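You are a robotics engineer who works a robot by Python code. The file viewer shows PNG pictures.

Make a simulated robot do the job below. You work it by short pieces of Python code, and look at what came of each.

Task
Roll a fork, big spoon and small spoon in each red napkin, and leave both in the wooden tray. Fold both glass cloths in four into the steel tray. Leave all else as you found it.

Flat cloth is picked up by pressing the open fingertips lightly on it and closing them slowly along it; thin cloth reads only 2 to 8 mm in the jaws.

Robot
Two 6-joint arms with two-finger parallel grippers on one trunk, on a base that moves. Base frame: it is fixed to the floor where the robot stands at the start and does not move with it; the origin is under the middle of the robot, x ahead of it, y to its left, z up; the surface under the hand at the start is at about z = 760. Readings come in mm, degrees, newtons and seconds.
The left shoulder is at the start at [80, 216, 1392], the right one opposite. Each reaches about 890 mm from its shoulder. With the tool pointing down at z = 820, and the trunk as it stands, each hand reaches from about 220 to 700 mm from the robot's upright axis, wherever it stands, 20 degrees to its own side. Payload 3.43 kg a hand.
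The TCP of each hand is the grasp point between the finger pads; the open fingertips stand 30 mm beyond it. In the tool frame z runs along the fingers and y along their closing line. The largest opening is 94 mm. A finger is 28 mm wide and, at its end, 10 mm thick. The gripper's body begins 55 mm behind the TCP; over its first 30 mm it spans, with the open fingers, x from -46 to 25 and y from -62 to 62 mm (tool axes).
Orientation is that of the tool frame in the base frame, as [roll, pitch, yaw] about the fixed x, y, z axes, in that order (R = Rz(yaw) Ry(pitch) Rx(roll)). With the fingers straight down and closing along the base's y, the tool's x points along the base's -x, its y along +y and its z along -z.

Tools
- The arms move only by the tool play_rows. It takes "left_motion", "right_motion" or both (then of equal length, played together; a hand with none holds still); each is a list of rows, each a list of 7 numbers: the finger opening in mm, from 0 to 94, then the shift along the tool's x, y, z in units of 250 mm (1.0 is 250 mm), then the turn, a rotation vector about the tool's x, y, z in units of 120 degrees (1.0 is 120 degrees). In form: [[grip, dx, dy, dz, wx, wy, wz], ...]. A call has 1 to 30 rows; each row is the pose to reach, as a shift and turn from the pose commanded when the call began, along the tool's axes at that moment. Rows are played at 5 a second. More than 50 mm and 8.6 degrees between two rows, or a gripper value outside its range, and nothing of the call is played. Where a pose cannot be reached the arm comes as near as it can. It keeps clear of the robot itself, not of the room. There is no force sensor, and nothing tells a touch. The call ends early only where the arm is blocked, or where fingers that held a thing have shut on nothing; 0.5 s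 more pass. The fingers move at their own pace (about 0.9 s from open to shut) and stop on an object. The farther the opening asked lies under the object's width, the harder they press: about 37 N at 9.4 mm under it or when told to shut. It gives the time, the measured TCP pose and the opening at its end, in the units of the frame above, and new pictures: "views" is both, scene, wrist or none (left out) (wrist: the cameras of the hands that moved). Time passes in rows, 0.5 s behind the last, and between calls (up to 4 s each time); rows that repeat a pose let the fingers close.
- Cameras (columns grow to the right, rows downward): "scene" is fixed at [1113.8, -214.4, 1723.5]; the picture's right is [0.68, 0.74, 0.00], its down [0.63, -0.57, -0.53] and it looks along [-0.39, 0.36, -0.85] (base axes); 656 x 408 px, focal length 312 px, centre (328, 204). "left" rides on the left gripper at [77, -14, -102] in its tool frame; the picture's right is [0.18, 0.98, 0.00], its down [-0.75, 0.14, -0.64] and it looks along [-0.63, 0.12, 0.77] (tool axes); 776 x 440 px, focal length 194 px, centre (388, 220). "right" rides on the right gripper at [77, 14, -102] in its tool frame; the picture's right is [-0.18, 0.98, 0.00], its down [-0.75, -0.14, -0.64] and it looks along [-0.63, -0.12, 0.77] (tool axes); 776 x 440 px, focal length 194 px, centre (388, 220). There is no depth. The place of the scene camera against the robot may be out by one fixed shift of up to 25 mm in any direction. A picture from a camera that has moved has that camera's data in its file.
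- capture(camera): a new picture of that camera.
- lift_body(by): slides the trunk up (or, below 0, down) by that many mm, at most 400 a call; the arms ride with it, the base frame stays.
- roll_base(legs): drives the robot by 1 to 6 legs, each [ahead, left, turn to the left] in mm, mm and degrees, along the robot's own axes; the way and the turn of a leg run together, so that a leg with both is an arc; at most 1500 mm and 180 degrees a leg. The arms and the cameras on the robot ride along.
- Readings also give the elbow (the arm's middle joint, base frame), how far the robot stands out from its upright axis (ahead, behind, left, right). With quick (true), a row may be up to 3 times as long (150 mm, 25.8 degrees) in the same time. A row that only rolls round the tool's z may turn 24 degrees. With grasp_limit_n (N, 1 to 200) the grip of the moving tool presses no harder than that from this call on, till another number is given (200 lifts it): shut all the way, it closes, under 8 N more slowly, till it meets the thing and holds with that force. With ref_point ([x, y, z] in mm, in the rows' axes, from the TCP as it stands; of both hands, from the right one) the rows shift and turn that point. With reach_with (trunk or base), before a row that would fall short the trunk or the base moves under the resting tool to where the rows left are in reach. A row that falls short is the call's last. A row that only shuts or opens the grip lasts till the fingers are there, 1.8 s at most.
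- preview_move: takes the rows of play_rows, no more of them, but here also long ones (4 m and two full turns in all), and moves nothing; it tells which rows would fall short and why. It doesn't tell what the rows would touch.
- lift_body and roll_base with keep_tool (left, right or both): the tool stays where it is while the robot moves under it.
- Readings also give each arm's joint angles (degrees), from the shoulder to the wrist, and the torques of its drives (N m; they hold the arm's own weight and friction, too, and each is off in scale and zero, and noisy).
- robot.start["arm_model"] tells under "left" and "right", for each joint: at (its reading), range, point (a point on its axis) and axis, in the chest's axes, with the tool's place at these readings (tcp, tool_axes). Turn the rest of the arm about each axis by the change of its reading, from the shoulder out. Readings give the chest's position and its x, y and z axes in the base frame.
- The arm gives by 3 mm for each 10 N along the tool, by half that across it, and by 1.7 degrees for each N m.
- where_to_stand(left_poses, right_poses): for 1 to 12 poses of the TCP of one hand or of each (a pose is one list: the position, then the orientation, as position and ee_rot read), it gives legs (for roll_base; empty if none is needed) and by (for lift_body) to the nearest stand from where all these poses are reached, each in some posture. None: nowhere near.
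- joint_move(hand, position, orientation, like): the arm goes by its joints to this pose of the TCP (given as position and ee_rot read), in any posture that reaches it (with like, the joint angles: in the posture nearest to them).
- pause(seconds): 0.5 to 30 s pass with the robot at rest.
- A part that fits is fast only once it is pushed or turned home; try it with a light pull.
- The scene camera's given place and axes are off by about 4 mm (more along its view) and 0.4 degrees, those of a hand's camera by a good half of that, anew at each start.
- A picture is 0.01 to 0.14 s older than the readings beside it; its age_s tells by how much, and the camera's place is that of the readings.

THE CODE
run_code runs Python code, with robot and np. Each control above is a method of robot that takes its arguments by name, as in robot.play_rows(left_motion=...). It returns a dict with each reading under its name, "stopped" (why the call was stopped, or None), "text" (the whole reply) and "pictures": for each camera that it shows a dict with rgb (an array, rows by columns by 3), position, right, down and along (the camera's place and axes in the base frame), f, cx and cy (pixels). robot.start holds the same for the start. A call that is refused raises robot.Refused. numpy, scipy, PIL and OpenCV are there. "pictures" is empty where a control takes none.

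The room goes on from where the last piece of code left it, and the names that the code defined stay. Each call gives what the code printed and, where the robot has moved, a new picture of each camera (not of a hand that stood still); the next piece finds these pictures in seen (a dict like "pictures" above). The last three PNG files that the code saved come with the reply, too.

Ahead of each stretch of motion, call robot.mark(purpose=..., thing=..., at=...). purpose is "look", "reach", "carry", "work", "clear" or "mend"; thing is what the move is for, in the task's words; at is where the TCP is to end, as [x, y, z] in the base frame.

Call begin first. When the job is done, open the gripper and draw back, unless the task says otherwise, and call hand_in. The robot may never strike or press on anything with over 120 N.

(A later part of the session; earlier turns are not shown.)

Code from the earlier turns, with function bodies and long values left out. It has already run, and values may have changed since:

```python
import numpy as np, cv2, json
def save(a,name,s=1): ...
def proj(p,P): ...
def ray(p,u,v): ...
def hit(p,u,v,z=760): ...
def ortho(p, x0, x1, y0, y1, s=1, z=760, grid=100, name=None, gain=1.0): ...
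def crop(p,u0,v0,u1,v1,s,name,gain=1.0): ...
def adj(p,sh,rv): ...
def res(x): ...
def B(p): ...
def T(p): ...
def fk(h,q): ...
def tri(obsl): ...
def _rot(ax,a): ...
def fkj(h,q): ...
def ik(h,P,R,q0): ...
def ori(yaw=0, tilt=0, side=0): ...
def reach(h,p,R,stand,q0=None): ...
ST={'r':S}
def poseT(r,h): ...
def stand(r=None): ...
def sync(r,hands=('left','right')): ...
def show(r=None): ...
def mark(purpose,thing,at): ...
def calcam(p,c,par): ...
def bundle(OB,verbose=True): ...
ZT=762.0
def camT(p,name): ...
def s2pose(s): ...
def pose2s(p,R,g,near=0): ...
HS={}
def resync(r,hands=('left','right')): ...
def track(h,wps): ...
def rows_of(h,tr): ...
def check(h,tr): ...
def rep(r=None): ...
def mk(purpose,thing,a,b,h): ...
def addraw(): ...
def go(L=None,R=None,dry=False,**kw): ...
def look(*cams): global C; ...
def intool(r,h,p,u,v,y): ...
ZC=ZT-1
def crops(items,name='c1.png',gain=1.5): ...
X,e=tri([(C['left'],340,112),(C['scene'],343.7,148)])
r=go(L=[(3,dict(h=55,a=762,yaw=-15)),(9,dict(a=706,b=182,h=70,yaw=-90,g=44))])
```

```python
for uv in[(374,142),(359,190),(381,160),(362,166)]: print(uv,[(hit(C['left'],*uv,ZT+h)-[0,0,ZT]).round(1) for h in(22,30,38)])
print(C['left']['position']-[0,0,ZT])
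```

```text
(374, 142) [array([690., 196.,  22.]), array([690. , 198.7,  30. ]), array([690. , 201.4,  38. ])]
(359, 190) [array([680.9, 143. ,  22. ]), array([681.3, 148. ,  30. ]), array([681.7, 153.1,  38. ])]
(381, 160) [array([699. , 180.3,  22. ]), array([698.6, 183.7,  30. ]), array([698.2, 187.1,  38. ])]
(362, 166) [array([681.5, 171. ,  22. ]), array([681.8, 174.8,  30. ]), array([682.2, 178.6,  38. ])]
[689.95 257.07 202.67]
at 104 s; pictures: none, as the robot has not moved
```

```python
r=go(L=[(4,dict(a=688,b=174,h=24,yaw=-98,g=36)),(3,dict(g=12)),(1,dict(g=0))],grasp_limit_n=25)
if r['left_grip_width']>1:
    r=go(L=[(2,dict(h=38,b=180)),(5,dict(a=700,b=218,h=50))],R=[(7,dict(a=735,b=-8,h=18))])
    print(r['left_joint torques'],r['right_joint torques'])
look('left','scene','right')
crops([(C['left'],300,60,500,270,4),(C['scene'],320,125,385,205,10)],gain=1.9)
```

```text
t=107.6 zc=1392 | L [688.6, 174.3, 23.6, -98.2, -0.0, -0.1, 3.7] err [0.6, 0.3, -0.4] | R [756.7, -3.6, 9.4, 90.0, -0.1, -0.0, 2.2] err [0.7, 0.4, -0.6]
t=109.4 zc=1392 | L [700.5, 213.9, 48.7, -98.2, 0.1, -0.9, 3.7] err [0.5, -4.1, -1.3] | R [735.2, -2.4, 18.1, 90.0, -0.2, 1.1, 2.2] err [0.2, 5.6, 0.1]
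[6.48, 10.67, 0.42, 10.03, -3.1, -0.81, 0.2] [5.85, 11.07, -1.58, 4.45, -3.43, -0.82, -0.19]
at 109 s; pictures: scene, right, left, c1.png
```

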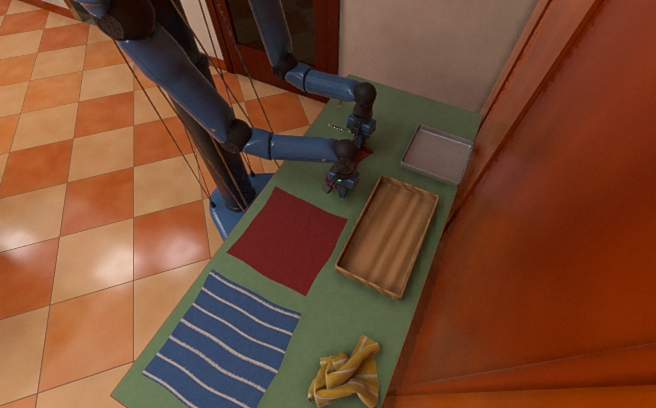

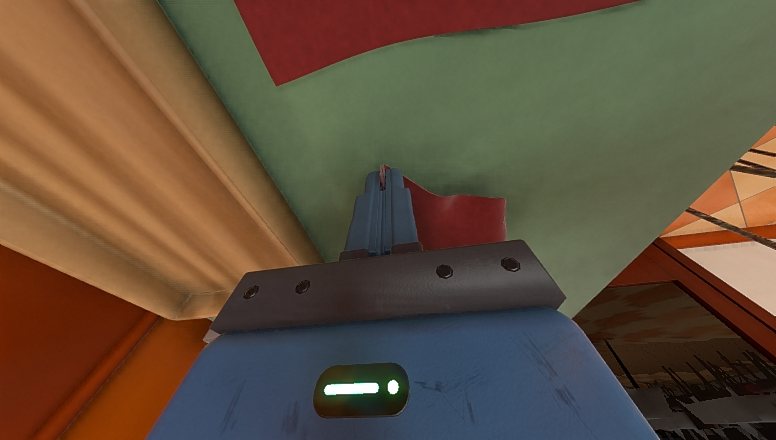

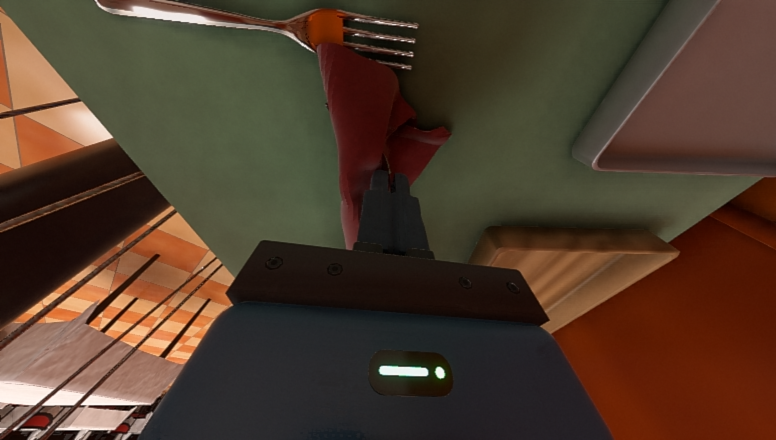

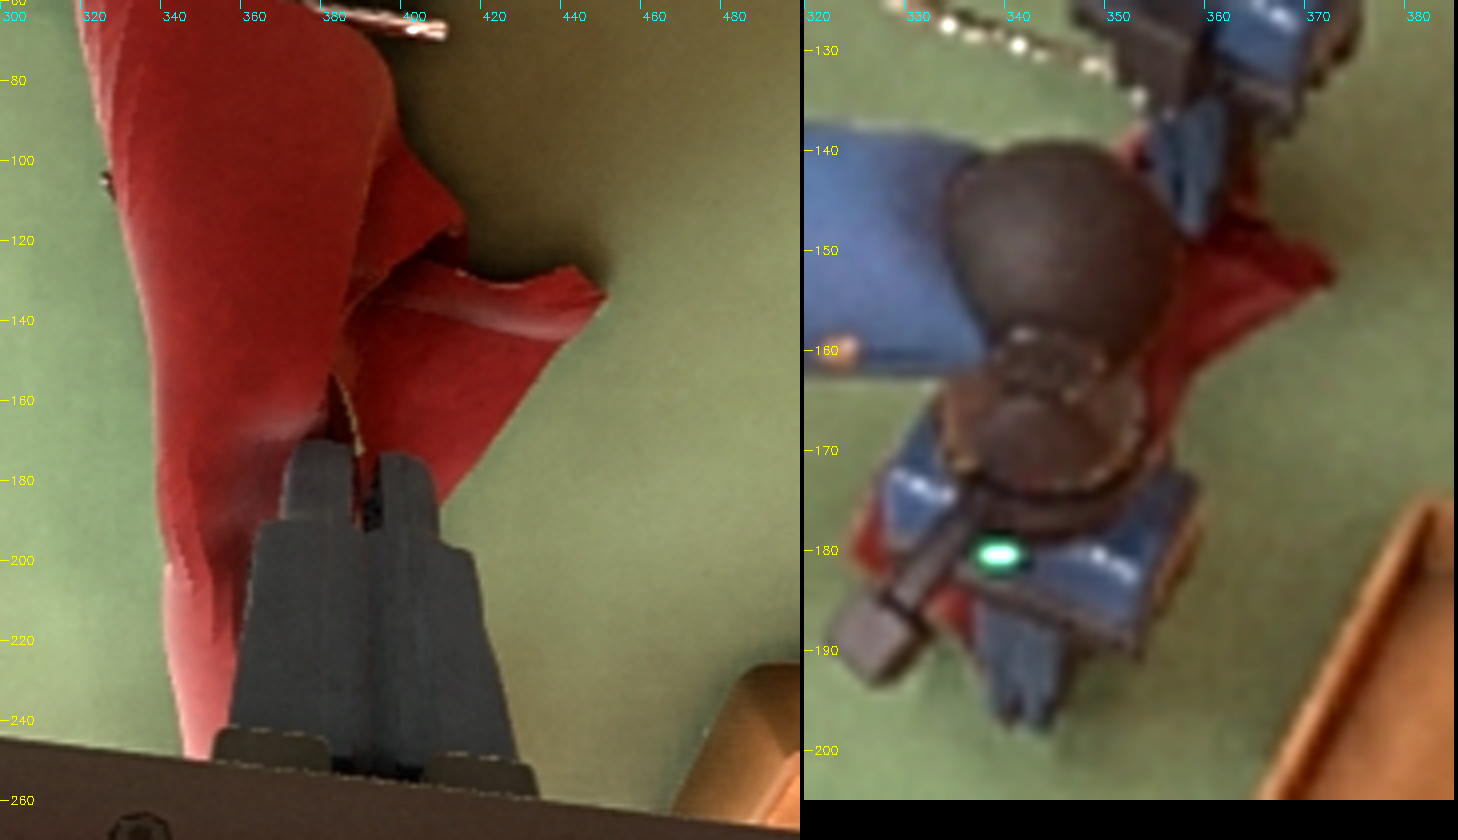

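```python
r=go(L=[(3,dict(a=694,b=192,h=34)),(6,dict(a=675,b=180,h=34,yaw=-55)),(6,dict(a=655,b=165,h=34,yaw=-8))],
     R=[(3,dict(a=725,b=0,h=42)),(6,dict(a=660,b=-5,h=72)),(6,dict(a=600,b=-20,h=55))])
print(r['left_joint torques'],r['right_joint torques'])
look('left','scene','right')
crops([(C['scene'],285,115,390,205,10)],gain=1.9)
```

```text
t=113.3 zc=1392 | L [654.1, 163.1, 33.1, -8.6, -0.4, -0.4, 3.3] err [-0.9, -1.9, -0.9] | R [602.5, -16.9, 55.1, 90.1, 0.3, 0.6, 2.2] err [2.5, 3.1, 0.1]
[4.42, 10.1, 1.58, 9.76, -1.79, 0.32, 0.64] [1.2, 4.54, -1.86, 5.14, -1.1, -1.69, -0.08]
at 114 s; pictures: scene, right, left, c1.png
```

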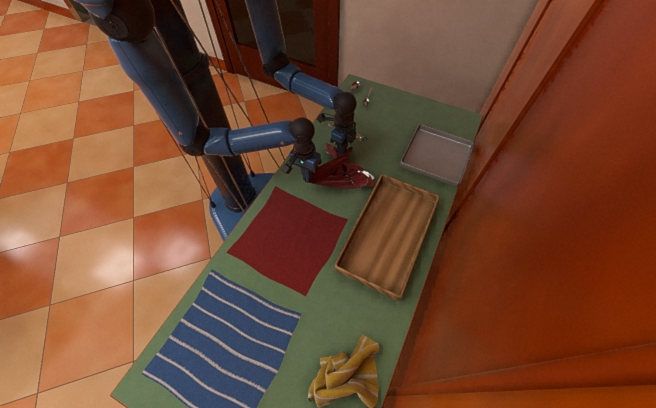

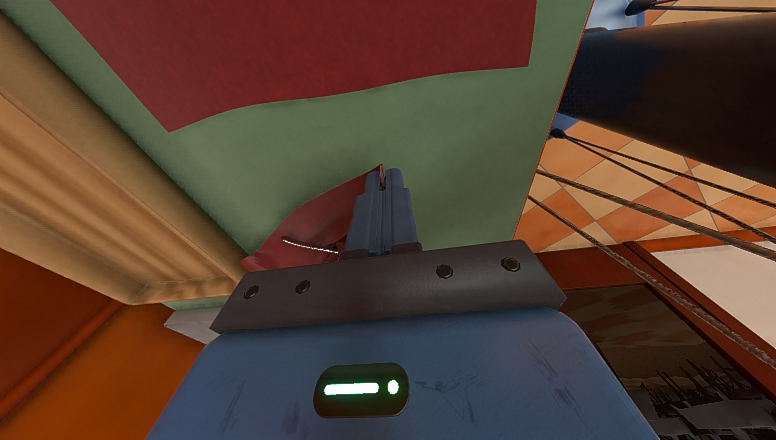

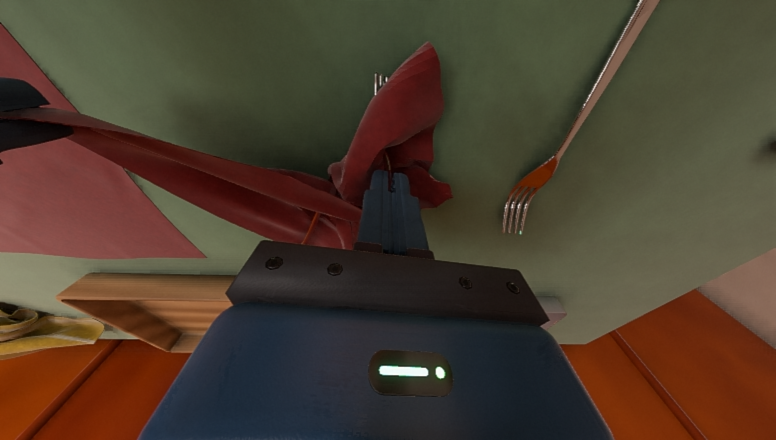

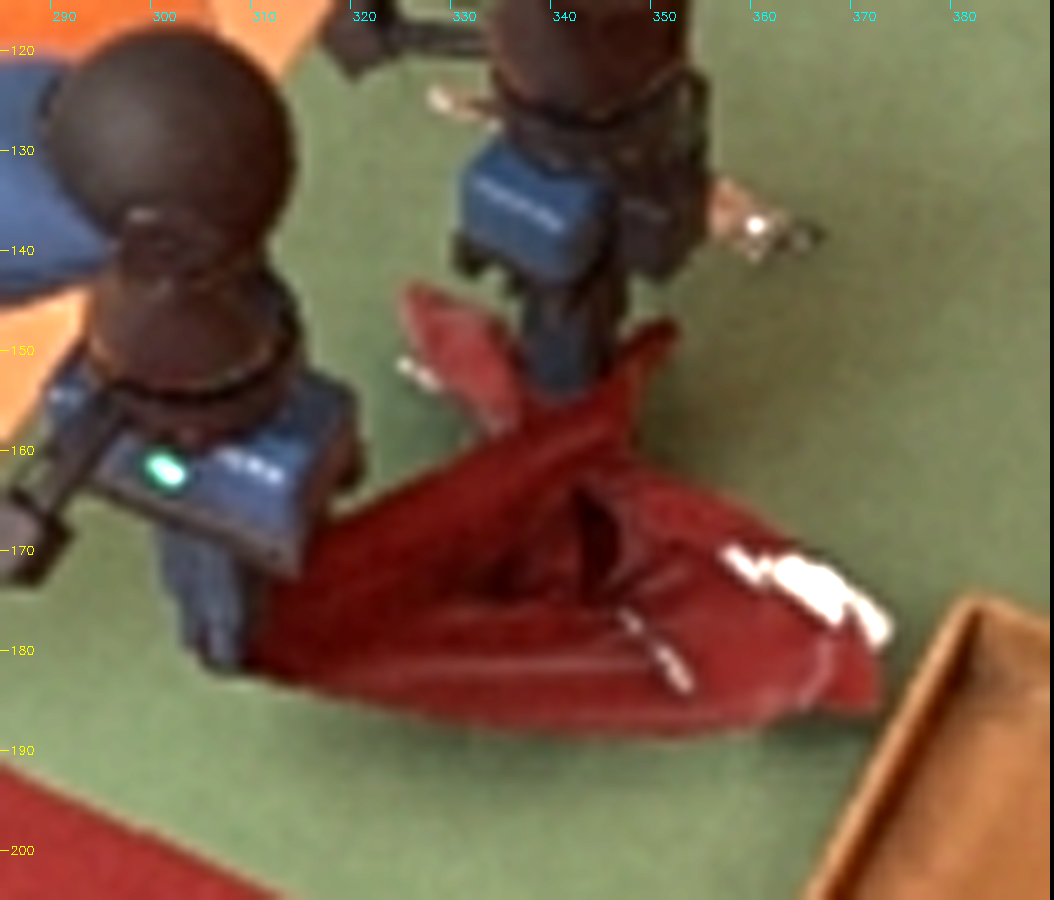

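```python
crops([(C['left'],280,25,470,255,4),(C['right'],230,155,400,285,5)],gain=1.9)
for o in([(C['left'],379,76),(C['scene'],325.6,151.5)],[(C['right'],283,239),(C['scene'],353.6,184)],[(C['left'],318,213),(C['scene'],347,176)]):
    X,e=tri(o); print((X-[0,0,ZT]).round(1),e)
for uv in[(357.5,170),(373.5,178.5)]: print([ (hit(C['scene'],*uv,ZT+h)-[0,0,ZT]).round(0) for h in(10,25,40)])
```

```text
[586.7 154.2  18.7] [array([-0.3, -0.6]), array([0.1, 0. ])]
[750.5  57.6  17.5] [array([0.6, 2. ]), array([-0.2,  0.7])]
[708.3  90.8   5.2] [array([0.9, 0.9]), array([-0.3,  0.1])]
[array([734., 133.,  10.]), array([738., 121.,  25.]), array([742., 110.,  40.])]
[array([804., 123.,  10.]), array([807., 111.,  25.]), array([810., 100.,  40.])]
at 114 s; pictures: c1.png
```

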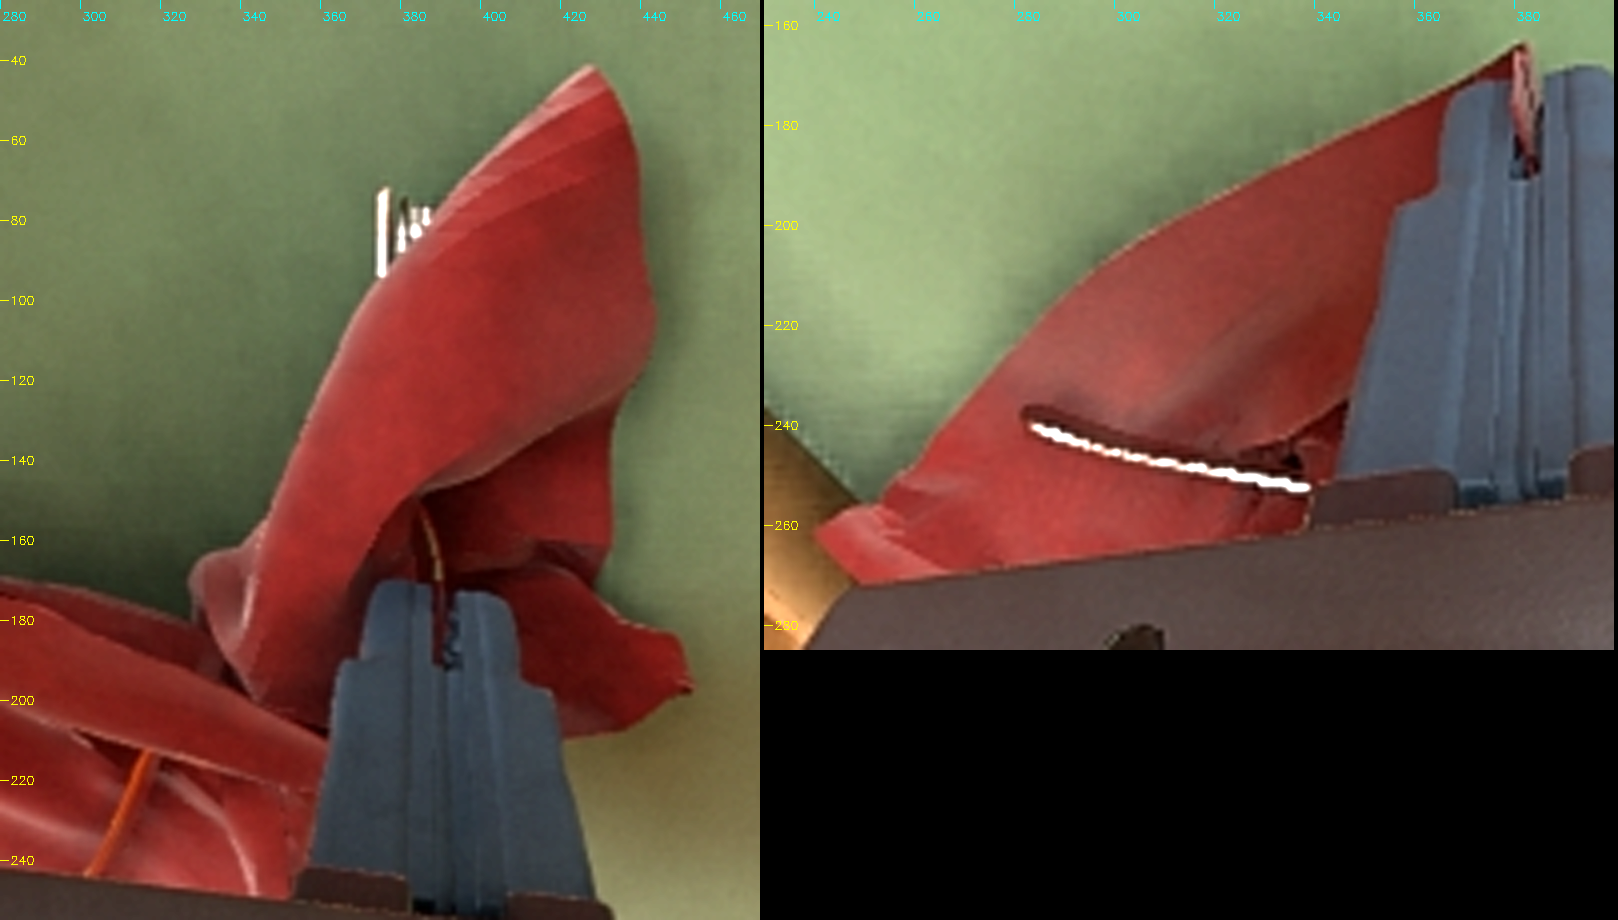

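```python
r=go(L=[(3,dict(h=26)),(2,dict(g=26)),(1,{}),(2,dict(h=62)),(5,dict(a=752,b=128,h=72,g=44,yaw=-12))],R=[(3,dict(a=600,b=-4,h=35)),(10,dict(a=560,b=5,h=22))])
look('left','scene','right')
a=ortho(C['left'],560,840,20,240,3.5,z=ZC+14,grid=20,gain=1.9); b=ortho(C['scene'],560,840,20,240,3.5,z=ZC+14,grid=20,gain=1.9)
save(np.hstack([a,b]),'o1.png')
```

```text
t=117.2 zc=1392 | L [752.3, 128.4, 71.3, -12.1, 0.1, -0.0, 44.0] err [0.3, 0.4, -0.7] | R [560.9, 5.3, 21.5, 90.0, -0.0, -0.0, 2.2] err [0.9, 0.3, -0.5]
at 118 s; pictures: scene, right, left, o1.png
```

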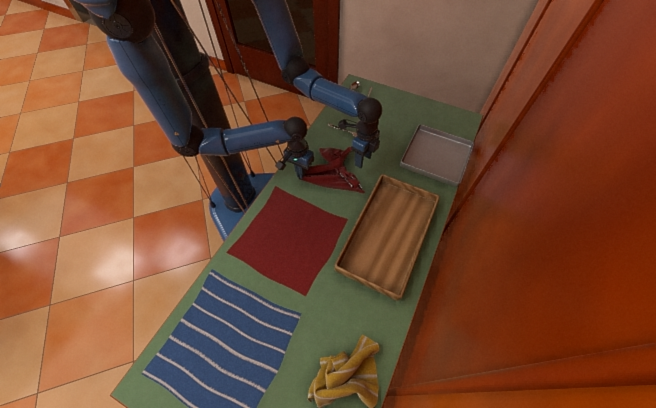

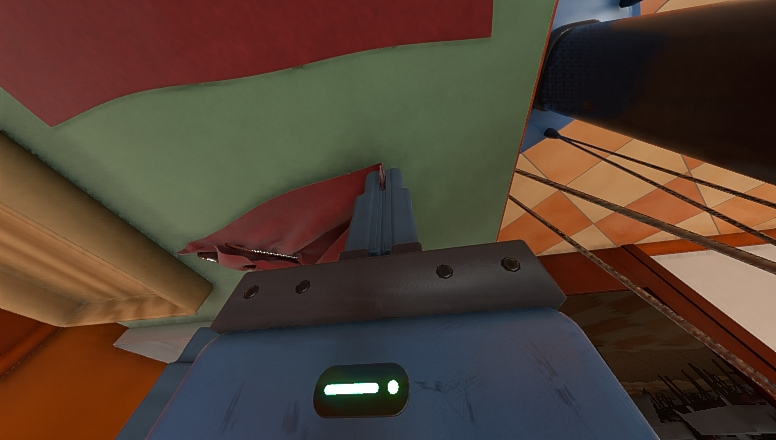

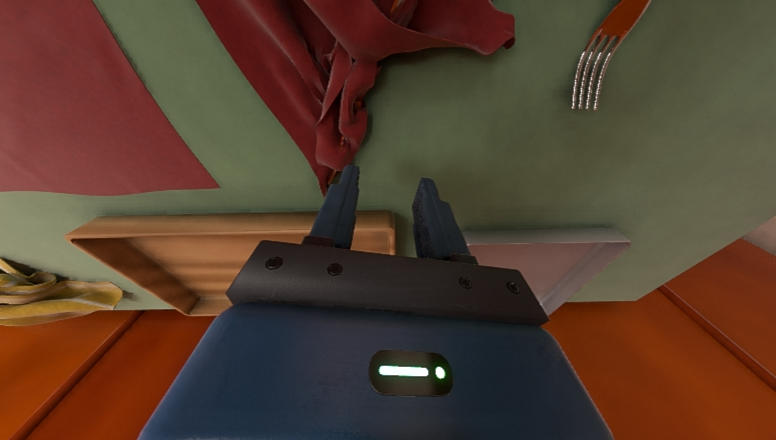

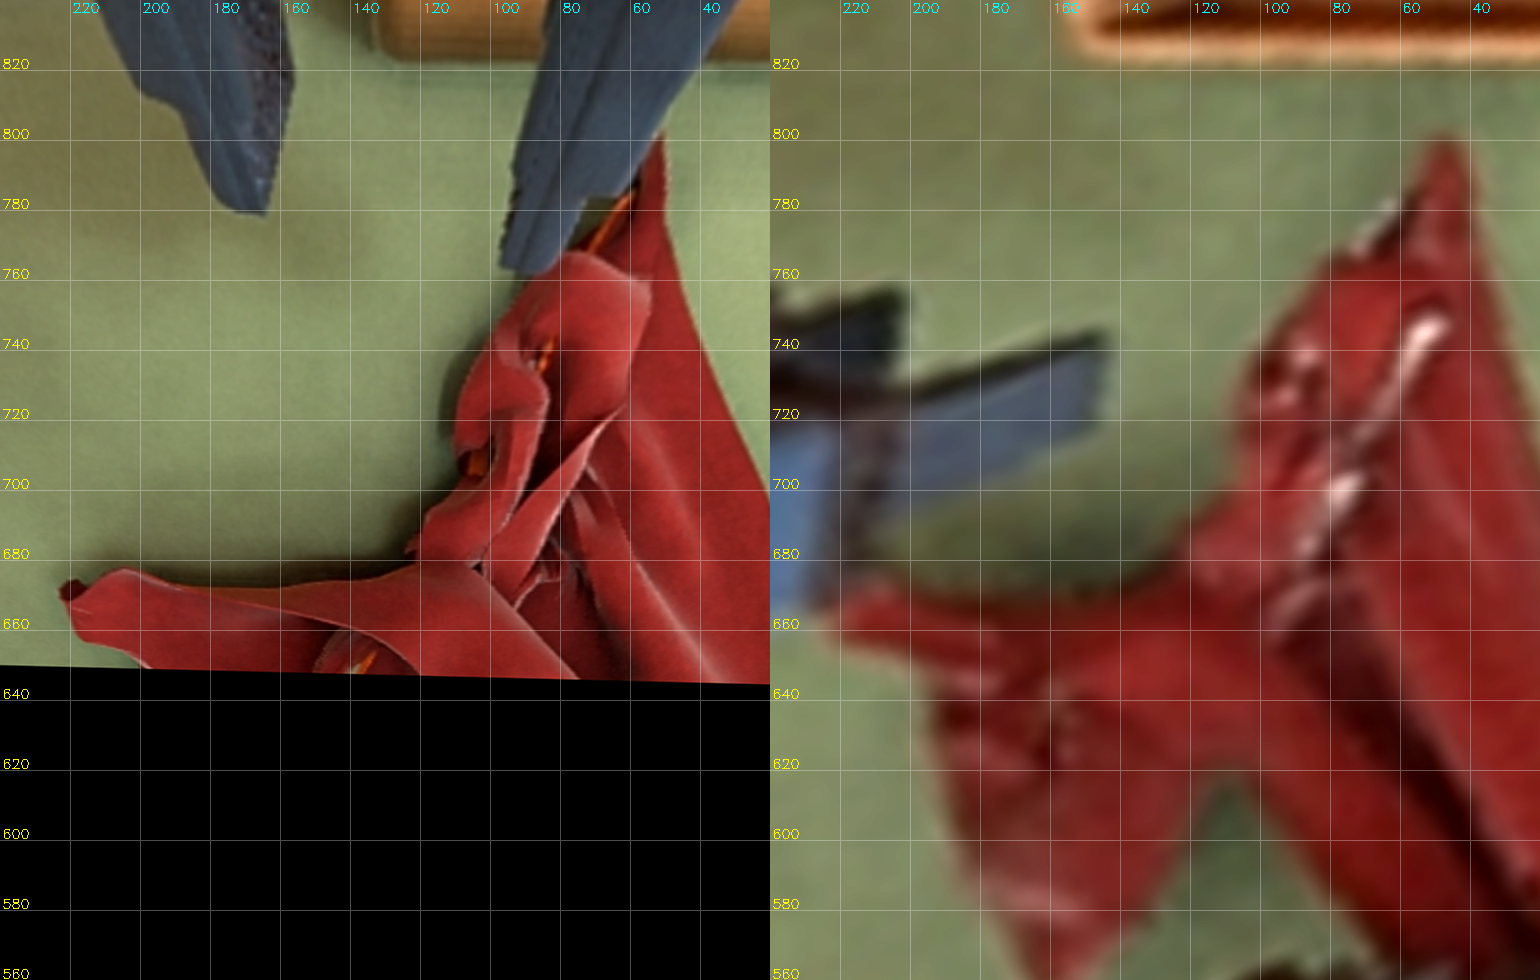

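```python
crops([(C['left'],270,0,430,200,5),(C['scene'],300,140,370,200,13)],gain=2.0)
crop(C['right'],165,200,345,290,7,'c2.png',2.0)
```

```text
at 118 s; pictures: c1.png, c2.png
```

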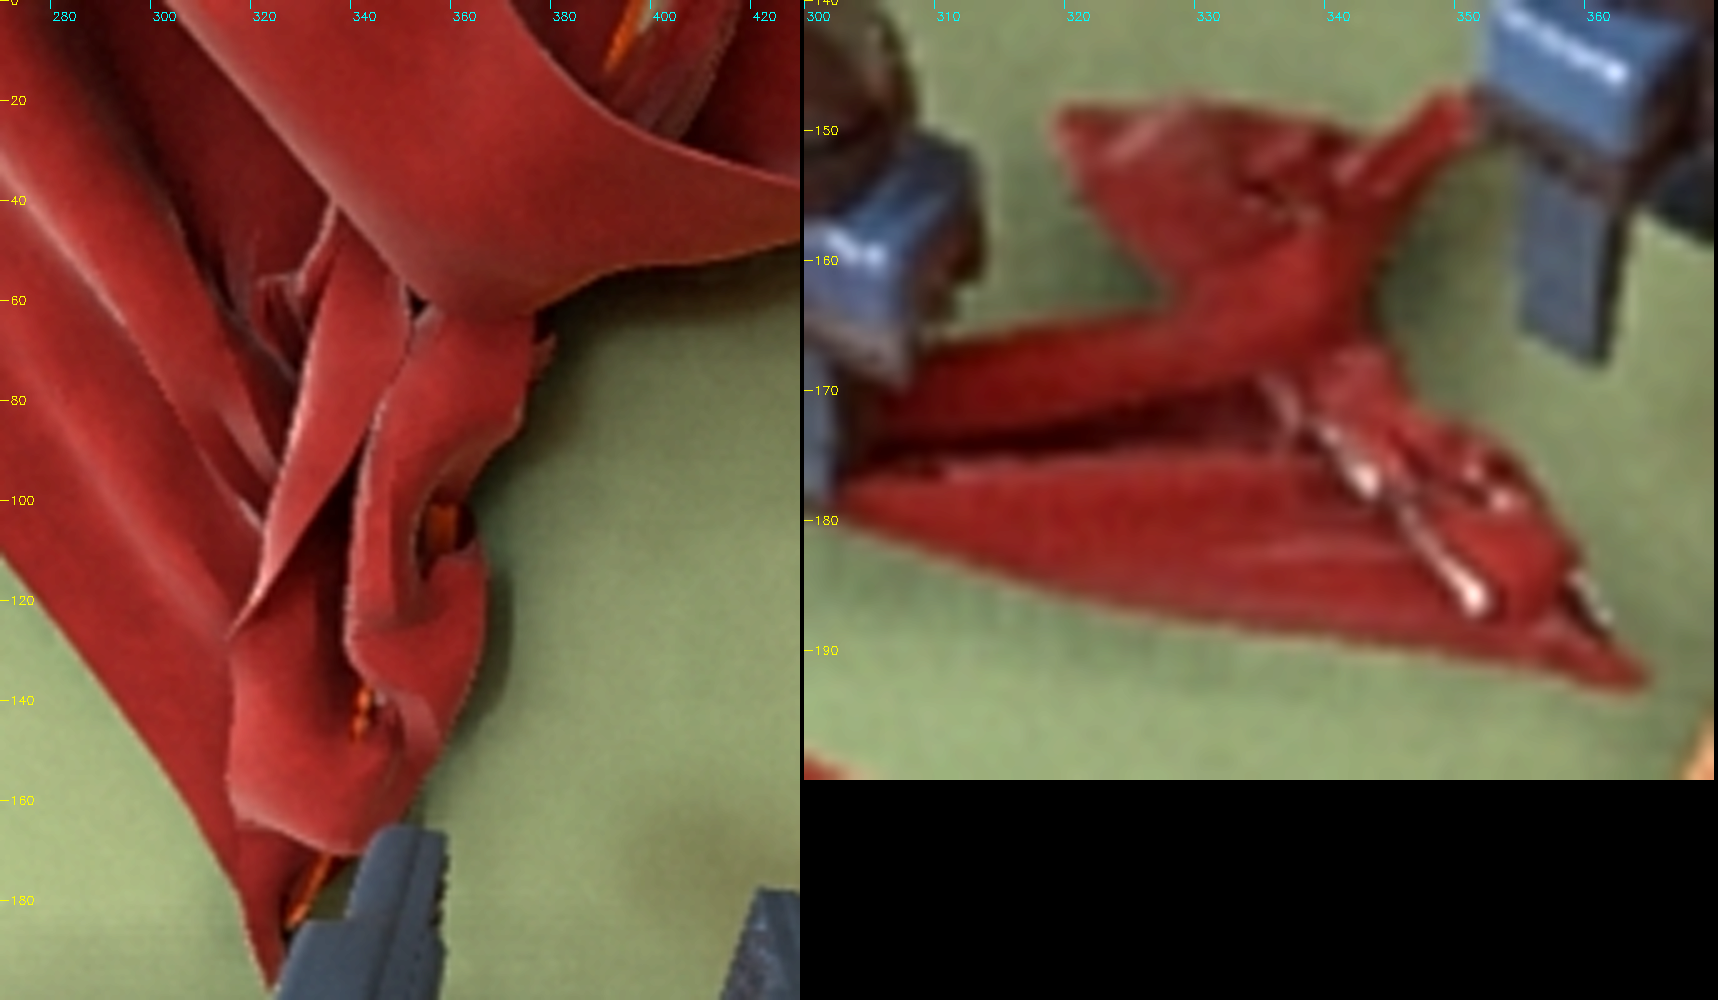

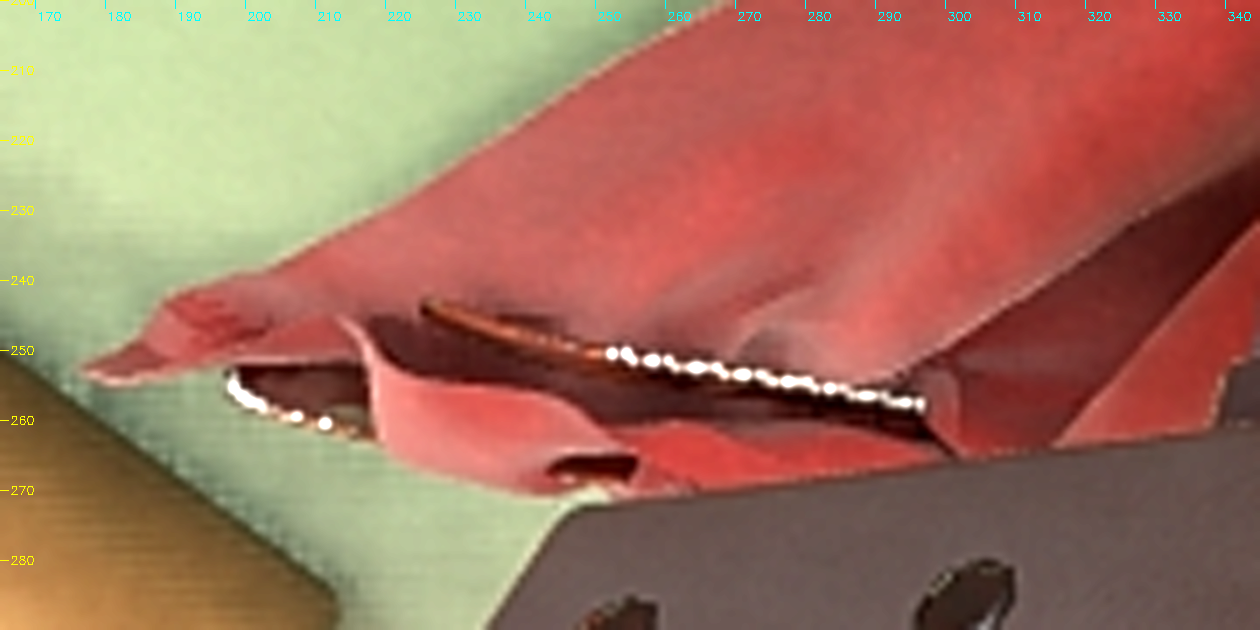

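```python
r=go(L=[(3,{}),(5,dict(a=670,b=200,h=78,yaw=-22)),(5,dict(a=585,b=178,h=68,yaw=-30,g=56))],
     R=[(1,dict(h=12)),(2,dict(g=30)),(2,dict(h=55,a=575,b=-2)),(5,dict(a=720,b=10,h=70,yaw=125)),(4,dict(a=779,b=62,h=48,yaw=150))])
look('left','scene','right')
a=ortho(C['left'],500,720,80,260,4,z=ZC+12,grid=20,gain=1.9); b=ortho(C['right'],660,840,0,160,4.88,z=ZC+10,grid=20,gain=1.9)
save(np.hstack([a[:878],b[:878]]),'o1.png')
```

```text
t=121.6 zc=1392 | L [585.6, 178.2, 67.3, -30.1, -0.0, 0.1, 56.2] err [0.6, 0.2, -0.7] | R [779.8, 62.5, 47.1, 150.1, -0.2, 0.0, 30.0] err [0.8, 0.5, -0.9]
at 122 s; pictures: scene, right, left, o1.png
```

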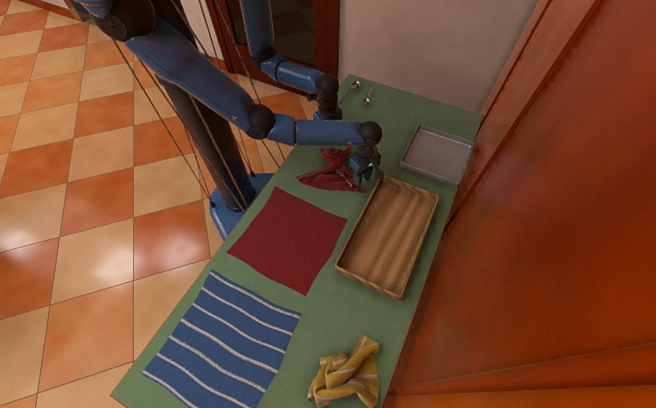

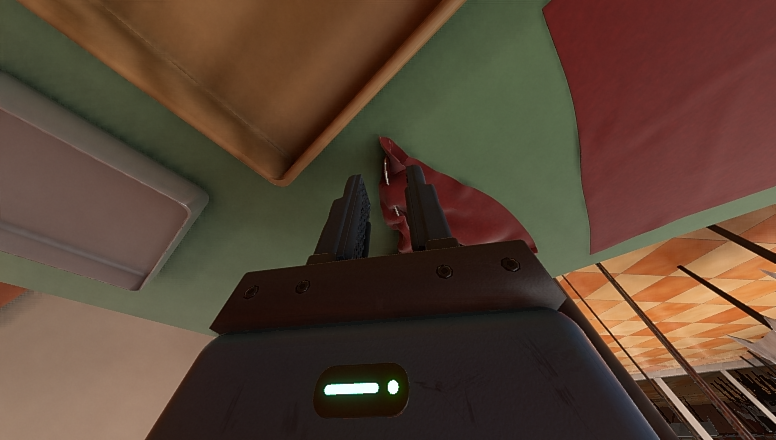

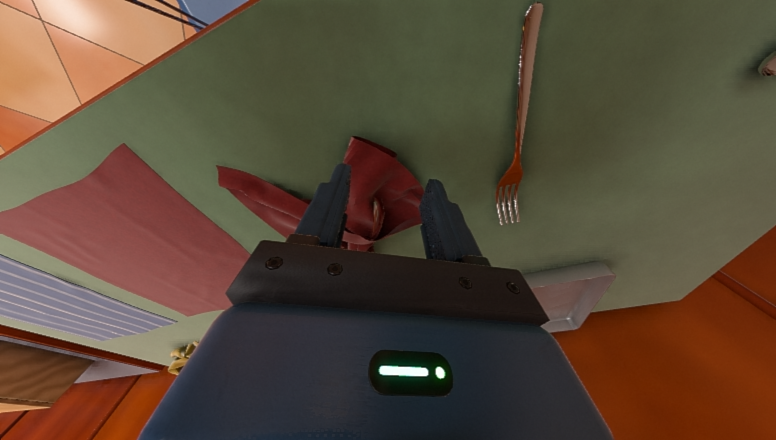

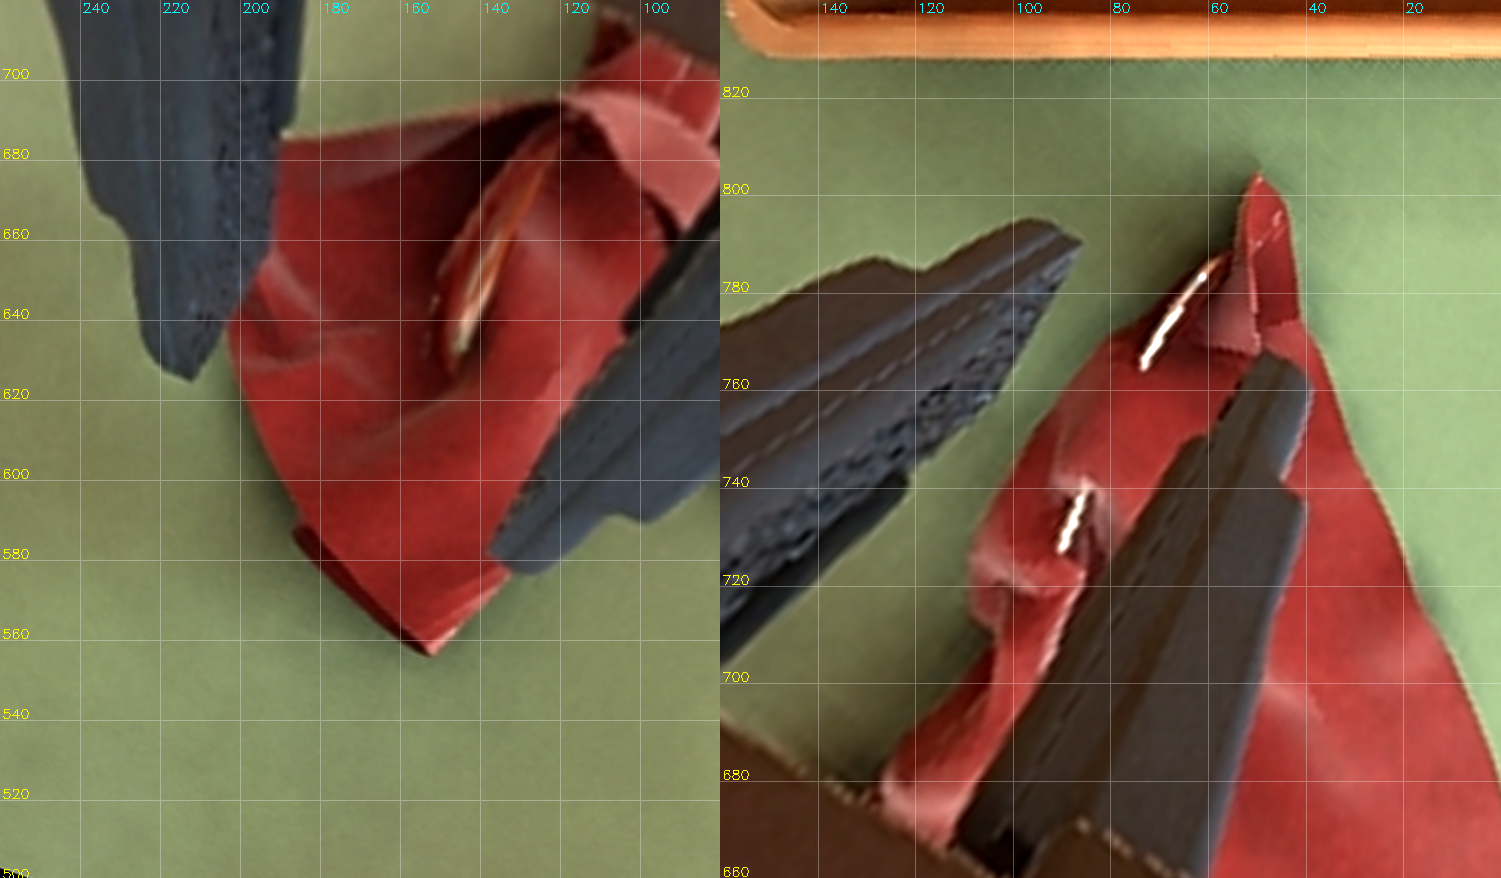

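```python
r=go(L=[(5,dict(a=571,b=171,h=-1,yaw=-36,g=62)),(5,dict(g=0)),(1,{})],R=[(5,dict(a=781,b=61,h=4,yaw=148,g=18)),(2,{}),(3,dict(g=0)),(1,{})],grasp_limit_n=200)
if min(r['left_grip_width'],r['right_grip_width'])>1:
    r=go(L=[(2,dict(h=14)),(7,dict(a=525,b=197,h=20))],R=[(2,dict(h=12)),(7,dict(h=14))])
    print(r['left_joint torques'],r['right_joint torques'])
look('left','scene','right')
crops([(C['left'],300,120,470,270,4),(C['right'],310,120,480,270,4)],gain=2.0)
```

```text
t=134.9 zc=1392 | L [572.1, 171.1, -0.7, -35.9, 0.1, 0.0, 4.1] err [1.1, 0.1, 0.3] | R [782.0, 61.5, 3.3, 147.9, -0.0, 0.1, 1.9] err [1.0, 0.5, -0.7]
t=137.3 zc=1392 | L [525.6, 197.1, 19.7, -35.8, 0.0, 0.0, 4.1] err [0.6, 0.1, -0.3] | R [781.5, 61.4, 13.1, 147.9, -0.2, 0.1, 1.9] err [0.5, 0.4, -0.9]
[1.42, 1.88, 0.96, 8.61, -0.11, -0.34, 0.17] [0.18, 19.23, -1.36, 6.9, -0.32, 0.12, -0.08]
at 138 s; pictures: scene, right, left, c1.png
```

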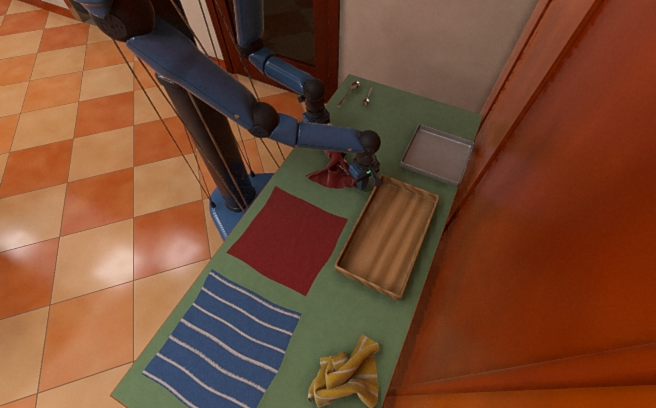

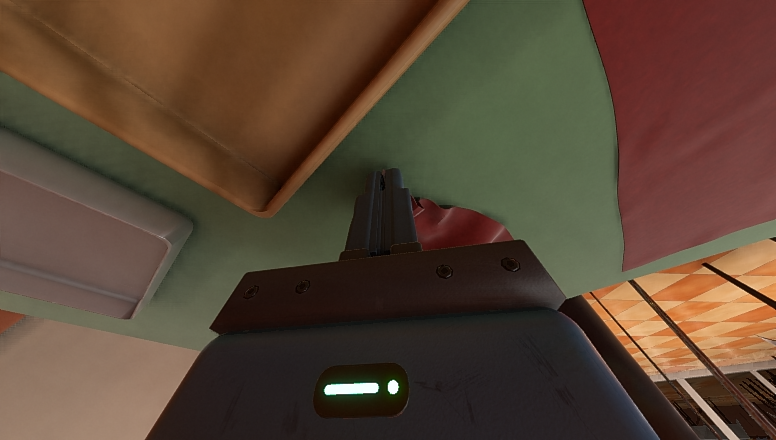

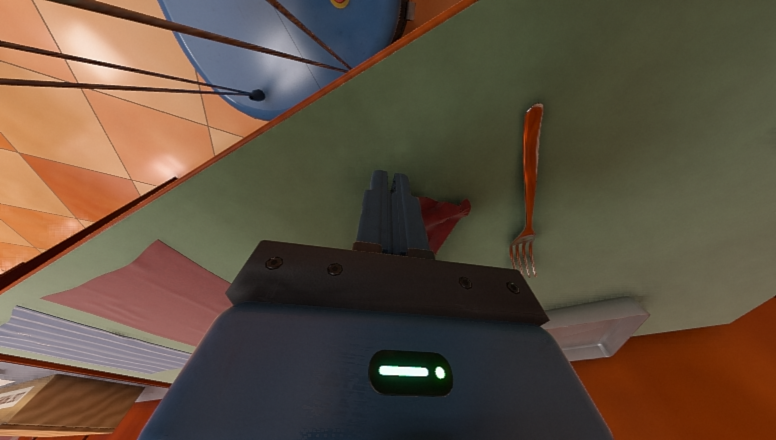

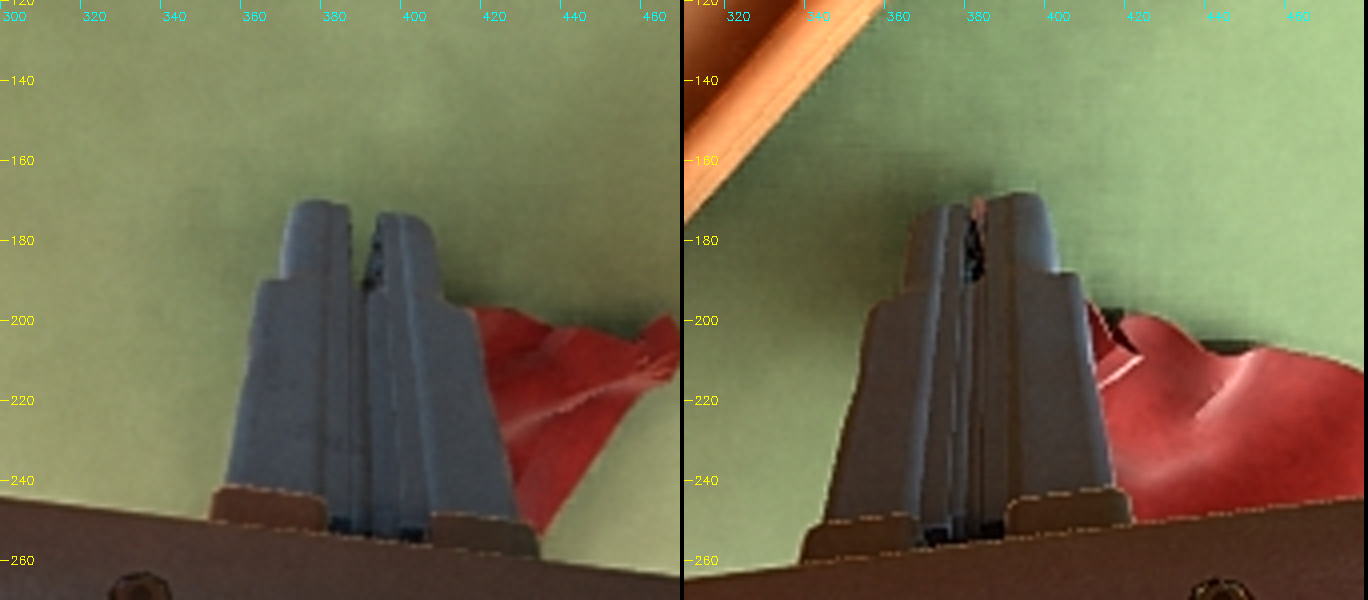

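```python
crops([(C['scene'],295,110,395,205,10)],gain=1.9)
```

```text
at 138 s; pictures: c1.png
```

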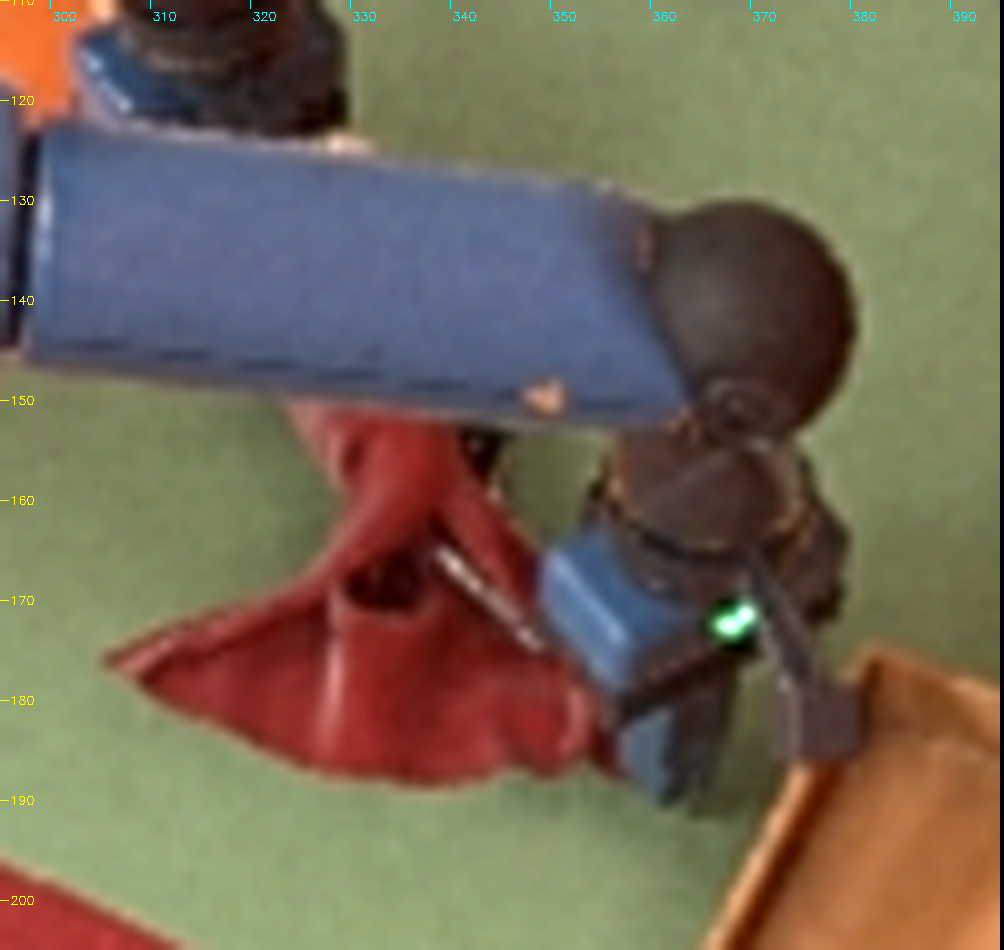

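```python
r=go(L=[(7,dict(a=497,b=214,h=30))],R=[(7,dict(a=792,b=54,h=52))])
print(r['left_joint torques'],r['right_joint torques'])
tl,tr_=np.hypot(*r['left_joint torques'][4:6]),np.hypot(*r['right_joint torques'][4:6])
if max(tl,tr_)<2.5:
    r=go(R=[(7,dict(a=845,b=22,h=58))])
    print(r['left_joint torques'],r['right_joint torques'])
look('left','scene','right')
crops([(C['scene'],295,110,405,205,9)],gain=1.9)
```

```text
t=143.6 zc=1392 | L [498.7, 213.6, 30.1, -35.9, 0.2, -0.2, 3.3] err [1.7, -0.4, 0.1] | R [791.2, 54.6, 50.3, 147.9, -0.4, 0.3, 1.9] err [-0.8, 0.6, -1.7]
[1.52, -2.59, 0.6, 7.32, -0.37, -1.13, 0.32] [1.68, 19.82, -1.23, 7.25, -0.87, 0.52, -0.1]
STOPPED time_s: 144.8
left_position: [389.4, 376.0, 821.3]
left_ee_rot: [180.0, 0.0, 164.8]
left_grip_width: 0.0
left_joint angles: [-11.1, -27.4, 0.0, 119.3, 0.0, -91.9, -24.1]
left_joint torques: [1.76, 1.07, 0.0, 8.36, 0.07, -0.01, 0.34]
left_elbow: [74.0, 327.0, 1053.0]
right_position: [763.2, 323.0, 847.3]
right_ee_rot: [-180.0, 0.2, -11.4]
right_grip_width: 1.9
right_joint angles: [-22.9, 36.9, 0.0, 46.9, 0.2, -83.8, -125.7]
right_joint torques: [-0.47, 19.39, -1.37, 6.87, -0.12, 0.19, -0.15]
right_elbow: [535.0, 110.0, 1124.0]
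right joints allow a turn about the tool's z of: [290.0, -40.0]
trun
t=144.8 zc=1392 | L [497.1, 214.3, 29.3, -35.9, -0.0, 0.0, 0.0] err [0.1, 0.3, -0.7] | R [828.0, 32.9, 55.3, 147.9, -0.2, 0.1, 1.9] err [-17.0, 10.9, -2.7]
[1.76, 1.07, 0.0, 8.36, 0.07, -0.01, 0.34] [-0.47, 19.39, -1.37, 6.87, -0.12, 0.19, -0.15]
at 145 s; pictures: scene, right, left, c1.png
```

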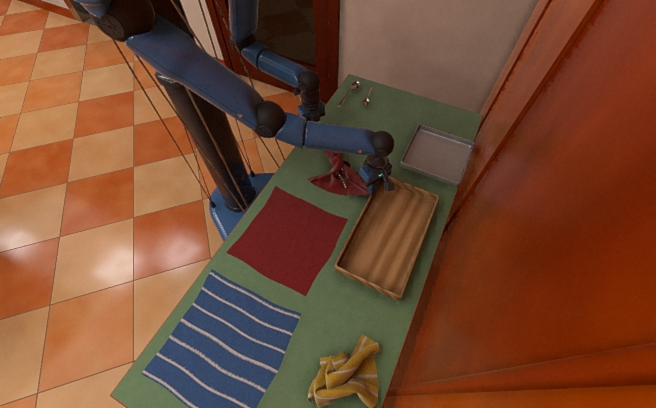

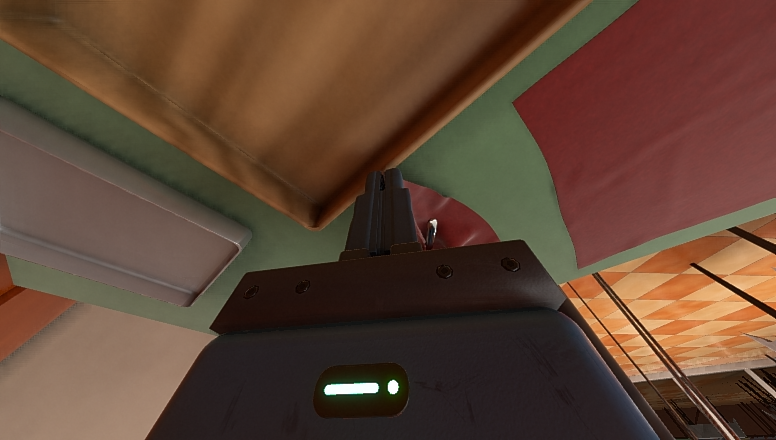

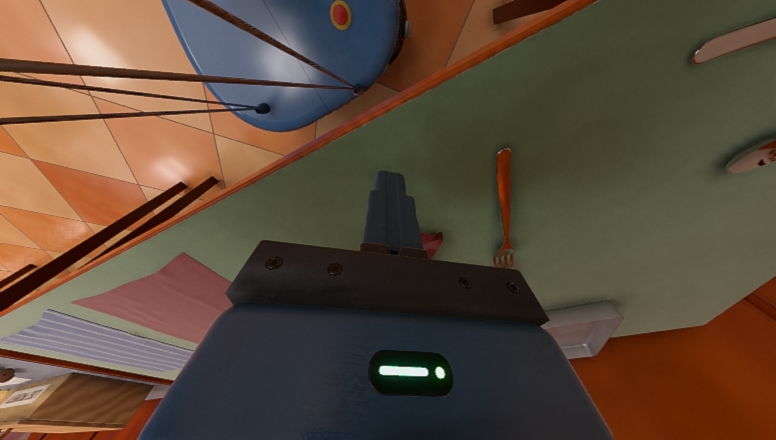

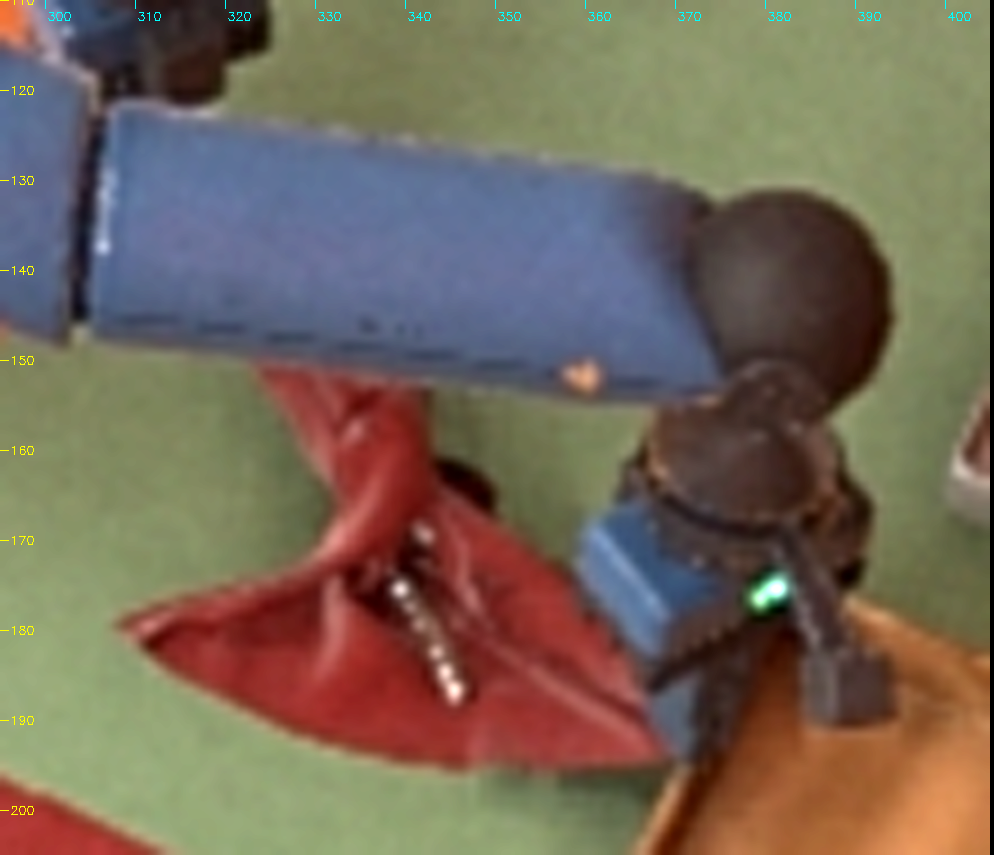

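```python
resync(ST['r']); HS['right'][6]=0; HS['left'][6]=0
mk('look','red napkin with cutlery',640,190,115)
r=go(L=[(3,dict(h=80,a=520,g=50)),(6,dict(a=655,b=205,h=112,yaw=-70,g=90))])
look('left','scene','right')
crops([(C['left'],250,30,530,270,5)],gain=1.9)
```

```text
t=147.7 zc=1392 | L [655.3, 205.2, 112.0, -69.9, 0.1, -0.2, 89.9] err [0.3, 0.2, 0.0] | R [827.4, 33.1, 55.5, 147.9, -0.1, 0.1, 1.9] err [-0.6, 0.2, 0.2]
at 148 s; pictures: scene, left, c1.png
```

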